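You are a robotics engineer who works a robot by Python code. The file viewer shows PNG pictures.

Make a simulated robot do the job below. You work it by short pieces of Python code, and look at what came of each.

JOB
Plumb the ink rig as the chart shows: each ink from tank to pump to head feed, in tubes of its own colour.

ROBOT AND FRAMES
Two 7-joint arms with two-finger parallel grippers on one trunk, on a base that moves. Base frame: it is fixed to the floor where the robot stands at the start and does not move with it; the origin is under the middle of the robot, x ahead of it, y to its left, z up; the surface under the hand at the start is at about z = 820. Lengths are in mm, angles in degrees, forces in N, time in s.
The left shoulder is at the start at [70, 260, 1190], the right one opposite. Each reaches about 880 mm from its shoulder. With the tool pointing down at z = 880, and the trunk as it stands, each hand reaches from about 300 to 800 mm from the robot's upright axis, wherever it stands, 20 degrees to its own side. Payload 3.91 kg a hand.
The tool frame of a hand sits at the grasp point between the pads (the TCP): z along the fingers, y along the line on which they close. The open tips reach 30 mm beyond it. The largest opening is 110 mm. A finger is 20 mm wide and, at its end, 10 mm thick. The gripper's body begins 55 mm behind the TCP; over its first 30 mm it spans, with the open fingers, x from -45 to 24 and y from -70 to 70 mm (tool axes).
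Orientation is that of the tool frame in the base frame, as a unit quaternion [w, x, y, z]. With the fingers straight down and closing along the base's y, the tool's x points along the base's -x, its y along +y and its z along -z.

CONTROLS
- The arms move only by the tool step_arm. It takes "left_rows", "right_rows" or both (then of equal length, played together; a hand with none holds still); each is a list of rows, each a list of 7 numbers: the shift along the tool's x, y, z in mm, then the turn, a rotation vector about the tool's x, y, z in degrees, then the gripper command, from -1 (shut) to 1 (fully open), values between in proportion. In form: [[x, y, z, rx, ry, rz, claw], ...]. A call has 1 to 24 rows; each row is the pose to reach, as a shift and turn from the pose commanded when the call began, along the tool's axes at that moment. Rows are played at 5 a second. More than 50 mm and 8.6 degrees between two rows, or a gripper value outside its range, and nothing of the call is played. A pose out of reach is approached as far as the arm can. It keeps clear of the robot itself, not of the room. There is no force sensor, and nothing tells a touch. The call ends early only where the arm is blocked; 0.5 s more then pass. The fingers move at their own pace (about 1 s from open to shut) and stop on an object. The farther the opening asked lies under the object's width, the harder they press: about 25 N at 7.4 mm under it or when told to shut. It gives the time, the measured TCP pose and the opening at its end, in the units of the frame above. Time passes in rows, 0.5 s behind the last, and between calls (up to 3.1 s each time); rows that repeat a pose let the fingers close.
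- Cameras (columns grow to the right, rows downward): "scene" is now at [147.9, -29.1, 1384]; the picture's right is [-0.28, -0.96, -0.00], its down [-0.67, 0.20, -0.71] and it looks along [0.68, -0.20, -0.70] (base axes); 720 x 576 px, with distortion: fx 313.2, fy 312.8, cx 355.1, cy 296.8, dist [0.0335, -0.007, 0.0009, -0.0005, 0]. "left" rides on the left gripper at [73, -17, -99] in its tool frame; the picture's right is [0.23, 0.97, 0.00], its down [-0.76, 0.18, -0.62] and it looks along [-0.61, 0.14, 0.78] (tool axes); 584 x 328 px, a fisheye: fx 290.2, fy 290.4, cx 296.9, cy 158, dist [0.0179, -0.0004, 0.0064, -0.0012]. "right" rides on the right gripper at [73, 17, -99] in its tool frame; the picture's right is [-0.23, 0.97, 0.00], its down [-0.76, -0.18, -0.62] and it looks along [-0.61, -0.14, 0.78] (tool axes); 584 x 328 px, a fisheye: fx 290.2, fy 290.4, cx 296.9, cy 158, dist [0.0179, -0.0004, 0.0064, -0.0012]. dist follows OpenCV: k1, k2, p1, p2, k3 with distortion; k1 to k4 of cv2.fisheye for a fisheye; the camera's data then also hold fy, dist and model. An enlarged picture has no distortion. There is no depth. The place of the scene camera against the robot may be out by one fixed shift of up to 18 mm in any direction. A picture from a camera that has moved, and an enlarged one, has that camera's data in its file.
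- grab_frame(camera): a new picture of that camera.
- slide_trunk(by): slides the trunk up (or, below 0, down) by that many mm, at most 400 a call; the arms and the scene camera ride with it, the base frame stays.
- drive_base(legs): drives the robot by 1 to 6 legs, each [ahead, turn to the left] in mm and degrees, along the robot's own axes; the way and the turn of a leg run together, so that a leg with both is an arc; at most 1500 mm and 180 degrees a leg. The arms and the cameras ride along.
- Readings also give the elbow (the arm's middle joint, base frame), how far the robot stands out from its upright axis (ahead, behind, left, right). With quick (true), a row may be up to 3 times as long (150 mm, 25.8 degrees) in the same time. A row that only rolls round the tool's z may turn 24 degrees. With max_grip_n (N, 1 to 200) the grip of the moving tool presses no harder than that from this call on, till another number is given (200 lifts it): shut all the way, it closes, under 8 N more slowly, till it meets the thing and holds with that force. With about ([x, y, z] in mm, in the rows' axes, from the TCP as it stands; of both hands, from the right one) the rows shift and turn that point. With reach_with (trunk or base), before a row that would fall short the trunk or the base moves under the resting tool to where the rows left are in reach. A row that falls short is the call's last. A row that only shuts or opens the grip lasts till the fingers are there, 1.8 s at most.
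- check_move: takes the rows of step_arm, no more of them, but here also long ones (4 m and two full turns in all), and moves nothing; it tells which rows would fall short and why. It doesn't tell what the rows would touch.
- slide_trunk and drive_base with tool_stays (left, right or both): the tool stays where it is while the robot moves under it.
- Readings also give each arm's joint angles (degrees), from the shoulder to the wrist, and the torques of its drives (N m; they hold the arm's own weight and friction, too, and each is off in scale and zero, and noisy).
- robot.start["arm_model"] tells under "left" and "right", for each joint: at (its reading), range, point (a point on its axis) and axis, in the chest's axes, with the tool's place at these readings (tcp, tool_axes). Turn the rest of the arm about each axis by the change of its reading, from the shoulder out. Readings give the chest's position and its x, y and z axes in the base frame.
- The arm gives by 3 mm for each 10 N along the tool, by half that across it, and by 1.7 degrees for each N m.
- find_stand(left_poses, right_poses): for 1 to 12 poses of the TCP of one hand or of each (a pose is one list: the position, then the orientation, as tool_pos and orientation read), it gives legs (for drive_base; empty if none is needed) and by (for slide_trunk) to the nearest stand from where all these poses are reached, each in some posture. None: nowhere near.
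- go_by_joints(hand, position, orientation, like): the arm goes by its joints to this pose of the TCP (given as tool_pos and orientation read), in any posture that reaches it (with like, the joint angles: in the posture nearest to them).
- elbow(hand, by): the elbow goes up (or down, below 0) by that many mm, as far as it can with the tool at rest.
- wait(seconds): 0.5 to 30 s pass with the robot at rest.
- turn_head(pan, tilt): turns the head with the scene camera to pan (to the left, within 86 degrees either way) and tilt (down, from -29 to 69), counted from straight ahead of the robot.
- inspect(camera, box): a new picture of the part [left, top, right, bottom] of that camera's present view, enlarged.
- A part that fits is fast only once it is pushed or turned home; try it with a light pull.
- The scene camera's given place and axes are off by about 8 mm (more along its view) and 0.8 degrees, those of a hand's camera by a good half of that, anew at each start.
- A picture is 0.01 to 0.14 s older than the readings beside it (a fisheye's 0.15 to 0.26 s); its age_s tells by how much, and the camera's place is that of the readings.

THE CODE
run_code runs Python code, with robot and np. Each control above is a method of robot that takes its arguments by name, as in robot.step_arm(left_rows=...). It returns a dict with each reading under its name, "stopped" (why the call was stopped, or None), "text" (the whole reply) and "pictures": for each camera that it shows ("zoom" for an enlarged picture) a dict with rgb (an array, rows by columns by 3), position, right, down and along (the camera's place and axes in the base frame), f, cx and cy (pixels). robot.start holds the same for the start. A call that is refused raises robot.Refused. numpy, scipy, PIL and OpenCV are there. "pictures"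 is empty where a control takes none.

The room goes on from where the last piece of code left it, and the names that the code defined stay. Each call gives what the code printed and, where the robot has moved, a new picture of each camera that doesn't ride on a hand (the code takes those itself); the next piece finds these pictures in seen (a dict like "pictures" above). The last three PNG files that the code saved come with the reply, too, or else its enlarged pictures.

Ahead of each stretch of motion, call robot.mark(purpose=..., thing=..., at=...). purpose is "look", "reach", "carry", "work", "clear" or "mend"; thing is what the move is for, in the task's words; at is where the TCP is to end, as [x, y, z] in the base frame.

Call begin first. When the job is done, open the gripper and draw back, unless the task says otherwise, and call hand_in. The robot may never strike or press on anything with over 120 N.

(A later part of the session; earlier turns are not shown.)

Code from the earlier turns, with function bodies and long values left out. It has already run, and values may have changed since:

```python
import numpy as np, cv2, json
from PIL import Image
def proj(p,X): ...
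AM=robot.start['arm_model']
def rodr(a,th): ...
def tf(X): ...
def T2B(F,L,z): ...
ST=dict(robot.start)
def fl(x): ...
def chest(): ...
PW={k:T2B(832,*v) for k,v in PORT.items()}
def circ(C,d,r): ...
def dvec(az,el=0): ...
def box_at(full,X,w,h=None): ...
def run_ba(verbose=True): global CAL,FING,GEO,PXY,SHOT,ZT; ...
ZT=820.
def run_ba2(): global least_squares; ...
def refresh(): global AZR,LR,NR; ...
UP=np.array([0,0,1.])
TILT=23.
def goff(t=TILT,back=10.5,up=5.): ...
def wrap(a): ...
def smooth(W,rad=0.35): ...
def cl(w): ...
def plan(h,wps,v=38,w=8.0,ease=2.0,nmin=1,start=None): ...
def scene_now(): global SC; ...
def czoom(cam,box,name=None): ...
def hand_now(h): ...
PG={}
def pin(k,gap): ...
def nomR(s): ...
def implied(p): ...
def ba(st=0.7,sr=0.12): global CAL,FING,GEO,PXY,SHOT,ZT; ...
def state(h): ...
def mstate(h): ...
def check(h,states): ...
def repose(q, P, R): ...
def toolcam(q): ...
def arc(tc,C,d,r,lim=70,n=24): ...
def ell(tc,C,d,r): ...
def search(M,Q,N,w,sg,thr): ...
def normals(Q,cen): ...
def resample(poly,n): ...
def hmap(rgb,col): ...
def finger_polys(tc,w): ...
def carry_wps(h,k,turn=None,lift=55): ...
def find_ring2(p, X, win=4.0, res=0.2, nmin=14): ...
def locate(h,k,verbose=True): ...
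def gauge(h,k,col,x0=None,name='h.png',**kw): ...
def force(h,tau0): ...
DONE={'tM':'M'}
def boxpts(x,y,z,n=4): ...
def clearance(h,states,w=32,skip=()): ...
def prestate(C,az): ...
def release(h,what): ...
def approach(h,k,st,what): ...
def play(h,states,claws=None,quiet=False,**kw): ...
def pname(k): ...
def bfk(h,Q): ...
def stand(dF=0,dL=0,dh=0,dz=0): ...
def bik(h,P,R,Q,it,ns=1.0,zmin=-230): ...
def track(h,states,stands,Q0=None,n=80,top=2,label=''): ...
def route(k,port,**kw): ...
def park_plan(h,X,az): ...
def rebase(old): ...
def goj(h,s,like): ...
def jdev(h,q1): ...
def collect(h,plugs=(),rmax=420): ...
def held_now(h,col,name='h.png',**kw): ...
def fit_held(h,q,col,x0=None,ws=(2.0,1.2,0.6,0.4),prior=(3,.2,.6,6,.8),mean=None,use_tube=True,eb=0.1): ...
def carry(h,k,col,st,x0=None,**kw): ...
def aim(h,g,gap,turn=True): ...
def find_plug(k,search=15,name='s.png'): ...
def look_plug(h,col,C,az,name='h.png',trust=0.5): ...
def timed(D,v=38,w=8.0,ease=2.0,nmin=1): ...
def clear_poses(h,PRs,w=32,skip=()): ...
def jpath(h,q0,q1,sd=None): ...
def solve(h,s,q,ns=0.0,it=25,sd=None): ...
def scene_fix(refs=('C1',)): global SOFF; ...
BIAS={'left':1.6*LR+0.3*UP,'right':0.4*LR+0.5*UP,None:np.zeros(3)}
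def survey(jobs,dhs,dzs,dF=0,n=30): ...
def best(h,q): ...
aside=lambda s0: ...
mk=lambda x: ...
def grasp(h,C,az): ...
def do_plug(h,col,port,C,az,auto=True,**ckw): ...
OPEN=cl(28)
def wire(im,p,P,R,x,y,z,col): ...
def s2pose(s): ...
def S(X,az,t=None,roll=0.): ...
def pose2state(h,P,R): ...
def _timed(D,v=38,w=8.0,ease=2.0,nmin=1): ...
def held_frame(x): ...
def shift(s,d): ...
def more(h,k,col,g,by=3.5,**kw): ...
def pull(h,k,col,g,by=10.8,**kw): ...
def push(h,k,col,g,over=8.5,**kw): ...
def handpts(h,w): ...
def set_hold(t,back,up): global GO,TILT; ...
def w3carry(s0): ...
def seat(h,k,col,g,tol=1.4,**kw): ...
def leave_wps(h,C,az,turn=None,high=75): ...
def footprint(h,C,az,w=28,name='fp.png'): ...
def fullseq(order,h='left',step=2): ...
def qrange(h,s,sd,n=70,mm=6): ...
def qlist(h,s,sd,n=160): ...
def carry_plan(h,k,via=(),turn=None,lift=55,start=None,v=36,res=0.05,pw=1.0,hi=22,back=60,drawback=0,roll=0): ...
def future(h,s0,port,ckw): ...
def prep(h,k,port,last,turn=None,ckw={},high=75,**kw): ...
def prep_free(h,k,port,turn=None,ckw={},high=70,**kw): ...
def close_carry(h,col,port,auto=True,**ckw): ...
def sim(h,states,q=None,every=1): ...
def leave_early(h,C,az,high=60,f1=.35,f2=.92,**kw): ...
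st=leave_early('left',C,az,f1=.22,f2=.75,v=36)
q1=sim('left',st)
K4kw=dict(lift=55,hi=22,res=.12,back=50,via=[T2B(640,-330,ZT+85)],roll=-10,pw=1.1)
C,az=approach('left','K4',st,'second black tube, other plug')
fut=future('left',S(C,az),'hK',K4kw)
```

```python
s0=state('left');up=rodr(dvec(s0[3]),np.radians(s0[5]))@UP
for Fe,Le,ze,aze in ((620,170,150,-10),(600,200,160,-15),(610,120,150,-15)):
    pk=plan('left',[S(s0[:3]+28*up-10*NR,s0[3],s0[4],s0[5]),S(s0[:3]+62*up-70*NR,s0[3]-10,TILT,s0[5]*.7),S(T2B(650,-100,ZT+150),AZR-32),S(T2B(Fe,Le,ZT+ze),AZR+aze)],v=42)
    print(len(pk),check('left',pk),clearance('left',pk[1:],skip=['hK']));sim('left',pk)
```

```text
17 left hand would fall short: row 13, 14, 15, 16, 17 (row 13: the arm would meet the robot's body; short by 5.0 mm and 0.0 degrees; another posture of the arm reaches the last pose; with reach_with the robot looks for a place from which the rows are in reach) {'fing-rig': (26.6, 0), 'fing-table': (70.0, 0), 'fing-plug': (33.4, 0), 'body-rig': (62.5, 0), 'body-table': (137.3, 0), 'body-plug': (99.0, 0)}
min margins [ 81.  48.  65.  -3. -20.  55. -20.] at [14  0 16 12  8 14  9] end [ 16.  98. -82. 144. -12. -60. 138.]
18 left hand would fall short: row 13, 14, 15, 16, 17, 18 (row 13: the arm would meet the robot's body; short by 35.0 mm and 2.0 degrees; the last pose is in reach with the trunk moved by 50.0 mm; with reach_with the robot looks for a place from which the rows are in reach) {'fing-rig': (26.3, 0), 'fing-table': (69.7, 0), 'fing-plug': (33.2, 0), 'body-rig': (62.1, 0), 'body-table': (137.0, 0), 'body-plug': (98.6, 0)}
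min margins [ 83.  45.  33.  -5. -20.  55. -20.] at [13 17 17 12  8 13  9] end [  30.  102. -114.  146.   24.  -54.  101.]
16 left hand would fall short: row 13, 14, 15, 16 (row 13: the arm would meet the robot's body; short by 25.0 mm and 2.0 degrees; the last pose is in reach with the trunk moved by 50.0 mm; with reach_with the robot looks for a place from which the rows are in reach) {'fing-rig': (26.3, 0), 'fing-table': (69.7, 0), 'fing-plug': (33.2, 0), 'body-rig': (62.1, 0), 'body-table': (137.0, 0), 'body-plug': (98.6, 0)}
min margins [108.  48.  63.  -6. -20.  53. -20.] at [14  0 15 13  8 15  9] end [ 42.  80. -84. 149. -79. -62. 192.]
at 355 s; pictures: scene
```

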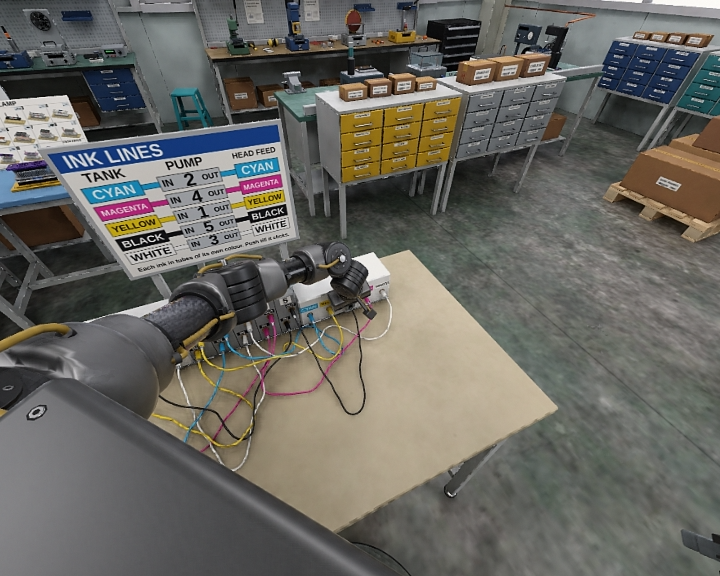

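```python
def segd(a,b,c,d,n=14):
    u=np.linspace(0,1,n)[:,None];X=c+u*(d-c);ab=b-a;t=np.clip((X-a)@ab/(ab@ab),0,1);return np.linalg.norm(X-(a+t[:,None]*ab),axis=1).min()
Sn=scene_now();E=np.array(Sn['position']);c_,C_=chest();rg=np.array(AM['left']['range'],float);res_=[]
for Fe in (440,500,560,620):
  for Le in (-260,-180,-100,-20):
    for ze in (140,200,260):
      for aze in (-70,-100):
        s=S(T2B(Fe,Le,ZT+ze),AZR+aze);q,e=solve('left',s,[55,45,-85,110,-55,-40,110],it=14);m=np.minimum(q-rg[:,0],rg[:,1]-q).min()
        if e>1 or m<14: continue
        p_,R_,pts,_=bfk('left',q[None]);J=pts[0]@C_.T+c_;tcp=C_@p_[0]+c_
        caps=[(J[1],J[3],68),(J[3],J[5],55),(J[5],tcp,50)]
        hid=[k for k,X in PW.items() if any(segd(E,X-15*NR,a,b)<r for a,b,r in caps)]
        res_.append((len(hid),Fe,Le,ze,aze,round(m),np.round(q).tolist(),hid))
for r_ in sorted(res_)[:14]: print(r_)
```

```text
(5, 620, -260, 140, -100, 24, [66.0, 45.0, -83.0, 102.0, -60.0, -19.0, 87.0], ['tC', 'tM', 'tY', 'hY', 'hK'])
(5, 620, -180, 200, -100, 18, [70.0, 58.0, -80.0, 120.0, -66.0, -16.0, 95.0], ['tC', 'tM', 'O5', 'hC', 'hY'])
(6, 620, -260, 200, -100, 16, [72.0, 46.0, -80.0, 107.0, -68.0, -15.0, 95.0], ['tC', 'tM', 'tY', 'hY', 'hK', 'hM'])
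(6, 620, -180, 140, -100, 27, [63.0, 56.0, -83.0, 114.0, -57.0, -20.0, 87.0], ['tC', 'tM', 'O4', 'I5', 'O5', 'hC'])
(6, 620, -20, 140, -100, 17, [52.0, 81.0, -84.0, 127.0, -43.0, -18.0, 73.0], ['tC', 'I1', 'O1', 'I2', 'O2', 'I3'])
(7, 620, -100, 200, -100, 15, [66.0, 70.0, -80.0, 129.0, -62.0, -15.0, 91.0], ['tC', 'tM', 'O3', 'I4', 'O4', 'I5', 'O5'])
(8, 560, -260, 140, -100, 21, [65.0, 41.0, -83.0, 110.0, -63.0, -26.0, 98.0], ['tC', 'tM', 'tY', 'tK', 'O5', 'hC', 'hY', 'hK'])
(8, 560, -180, 200, -100, 14, [70.0, 53.0, -81.0, 129.0, -70.0, -23.0, 108.0], ['tC', 'tM', 'tY', 'O4', 'I5', 'O5', 'hC', 'hY'])
(8, 620, -260, 140, -70, 16, [65.0, 41.0, -81.0, 107.0, -68.0, -35.0, 125.0], ['tC', 'tM', 'tY', 'tK', 'O5', 'hC', 'hY', 'hK'])
(8, 620, -100, 140, -100, 22, [58.0, 69.0, -83.0, 122.0, -52.0, -20.0, 82.0], ['tC', 'tM', 'O2', 'I3', 'O3', 'I4', 'O4', 'I5'])
(9, 560, -180, 140, -100, 21, [62.0, 52.0, -84.0, 123.0, -60.0, -28.0, 97.0], ['tC', 'tM', 'tY', 'O3', 'I4', 'O4', 'I5', 'O5', 'hC'])
(9, 620, -180, 140, -70, 18, [62.0, 52.0, -82.0, 120.0, -66.0, -37.0, 126.0], ['tC', 'tM', 'tY', 'O3', 'I4', 'O4', 'I5', 'O5', 'hC'])
(10, 620, -100, 140, -70, 15, [57.0, 65.0, -82.0, 129.0, -59.0, -38.0, 120.0], ['tC', 'tM', 'O1', 'I2', 'O2', 'I3', 'O3', 'I4', 'O4', 'I5'])
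(11, 500, -180, 140, -100, 14, [62.0, 46.0, -86.0, 130.0, -66.0, -36.0, 111.0], ['tC', 'tM', 'tY', 'O2', 'I3', 'O3', 'I4', 'O4', 'I5', 'O5', 'hC'])
at 355 s; pictures: none, as the robot has not moved
```

```python
s0=state('left');up=rodr(dvec(s0[3]),np.radians(s0[5]))@UP
pk=plan('left',[S(s0[:3]+28*up-10*NR,s0[3],s0[4],s0[5]),S(s0[:3]+62*up-62*NR,s0[3]-20,TILT,s0[5]*.7),S(T2B(615,-250,ZT+170),AZR-92)],v=42)
ck=check('left',pk);print(len(pk),ck,clearance('left',pk[1:],skip=['hK']));sim('left',pk);assert ck=='every row is in reach'
release('left','black plug in the black head feed')
robot.mark(purpose='clear',thing='black plug in the black head feed',at=fl(s2pose(pk[-1])[0]))
play('left',pk,[OPEN]*4+list(np.linspace(OPEN,0.4,len(pk)-4)))
Sn=scene_now();czoom('scene',[70,310,210,422],'z1.png');czoom('scene',[180,280,320,392],'z2.png')
H=hand_now('left');Image.fromarray(cv2.resize(H['rgb'],None,fx=2,fy=2)).save('l.png')
```

```text
16 every row is in reach {'fing-rig': (22.7, 0), 'fing-table': (68.4, 0), 'fing-plug': (32.1, 0), 'body-rig': (58.0, 0), 'body-table': (135.7, 0), 'body-plug': (95.7, 0)}
min margins [111.  48.  81.  36.   9.  67.  23.] at [15  0 15 15 15  1  1] end [ 59.  44. -66. 108. -75. -26.  99.]
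left rows 16 t 359.8 err [ 0.67  0.16 -0.11 -0.24 -0.09 -0.09] w 77.3 q [ 63.  45. -71. 109. -71. -24. 100.]
at 360 s; pictures: scene, z1.png, z2.png, l.png
```

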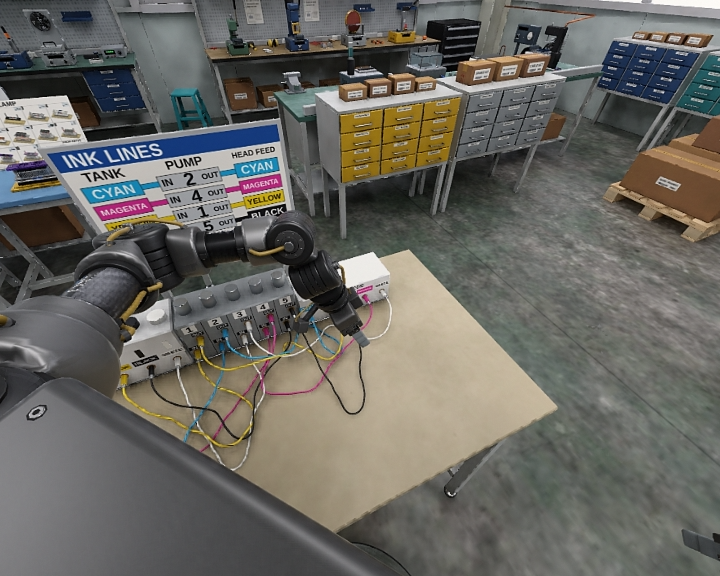

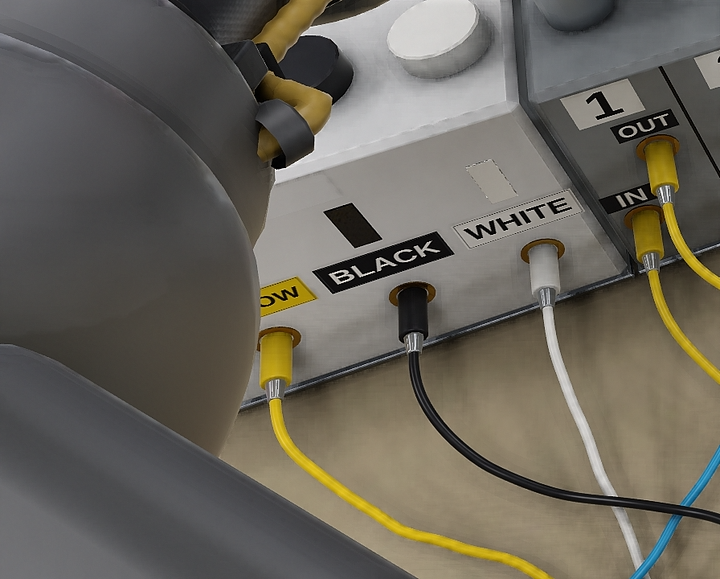

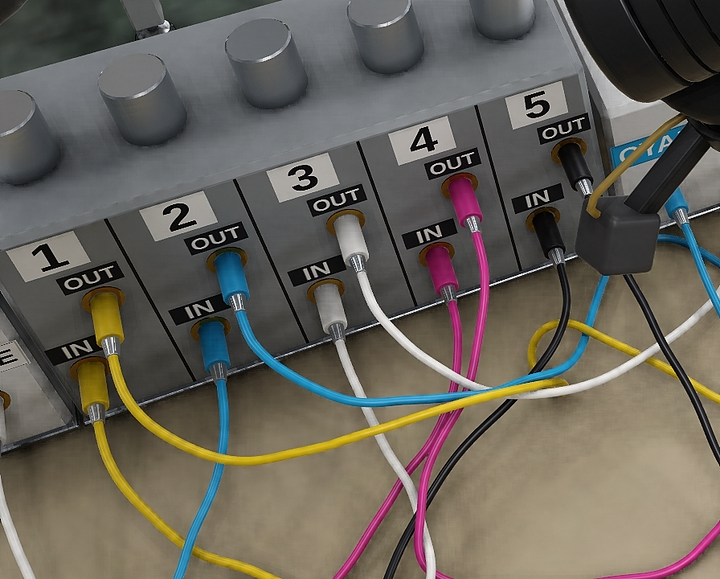

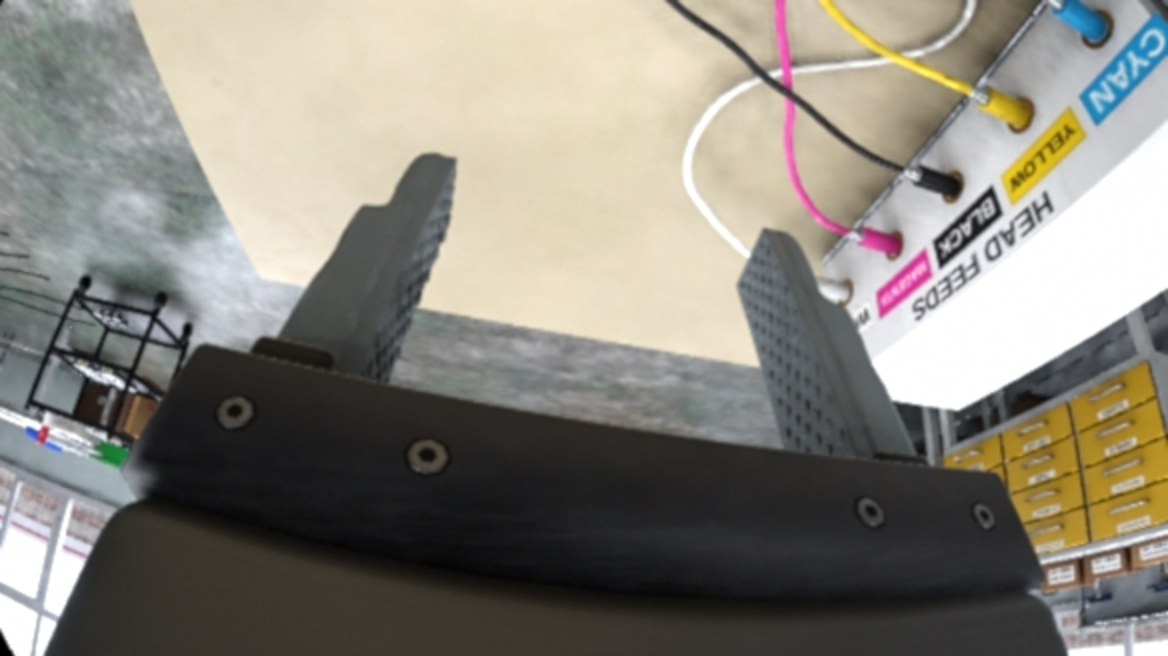

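```python
Sn=scene_now();H=hand_now('left');B=best('left',H);H=repose(H,*B);tiles=[]
for k in ['tY','tK','tW','I1','O1','I2','O2','I3','O3','I4','O4','I5','O5','hC','hY','hK','hM','hW']:
    X=PW[k];hand=k in('hC','hY','hK')
    try:
        if hand: q=repose(czoom('left',box_at(H,X-13*NR,60)),*B)
        else: q=czoom('scene',box_at(Sn,X-13*NR,120,96))
        o=find_ring2(q,X);off=(o['uv']-proj(q,X)[0]) if o else np.zeros(2)
        im=np.ascontiguousarray(q['rgb']).copy();c0=proj(q,X-16*NR)[0]+off;sc=3 if not hand else 1.2
        M=np.array([[sc,0,130-sc*c0[0]],[0,sc,130-sc*c0[1]]]);im=cv2.warpAffine(im,M,(260,260),flags=cv2.INTER_CUBIC)
        f_=lambda P_:np.round(((proj(q,P_)+off)*sc+M[:,2])*16).astype(np.int32)
        cv2.polylines(im,[cv2.convexHull(f_(np.vstack([circ(X,NR,6),circ(X-26*NR,NR,6)])))],True,(0,255,0),1,cv2.LINE_AA,4)
        cv2.polylines(im,[f_(circ(X,NR,9.75))],True,(255,0,0),1,cv2.LINE_AA,4)
        cv2.putText(im,k+('' if o else ' (no ring)'),(4,16),0,.55,(255,255,255),2);tiles.append(im)
    except Exception as e: print(k,e);tiles.append(np.zeros((260,260,3),np.uint8))
Image.fromarray(np.vstack([np.hstack(tiles[i:i+6]) for i in (0,6,12)])).save('z.png')
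print(ST['left_width'],ST['right_width'],ST['left_tool_pos'],ST['right_tool_pos'])
```

```text
77.3 27.7 [495.4, -436.5, 1015.2] [-128.0, -505.5, 1027.8]
at 360 s; pictures: z.png
```

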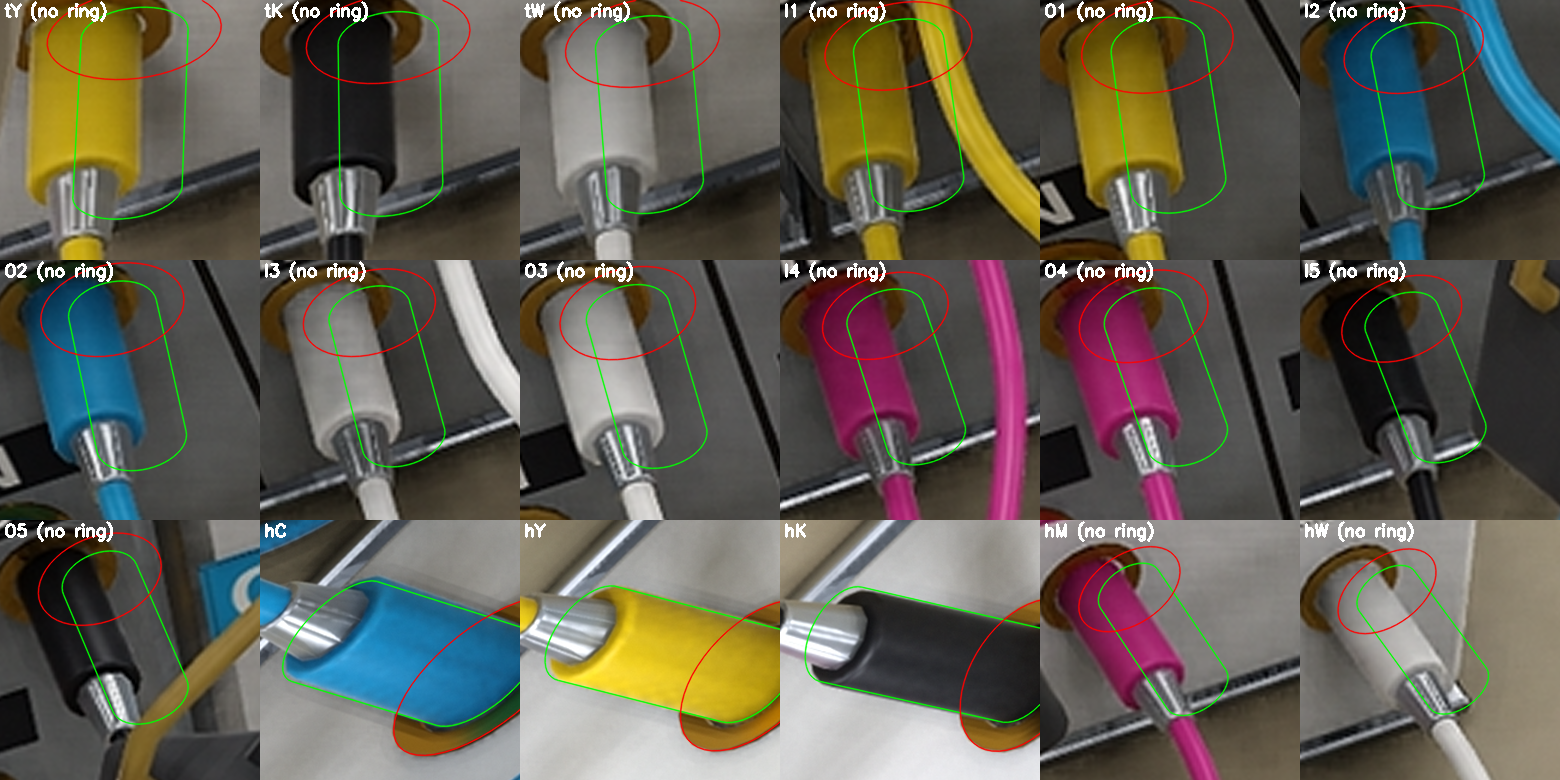

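Request:
hand_in()

```text
Handed in.
```

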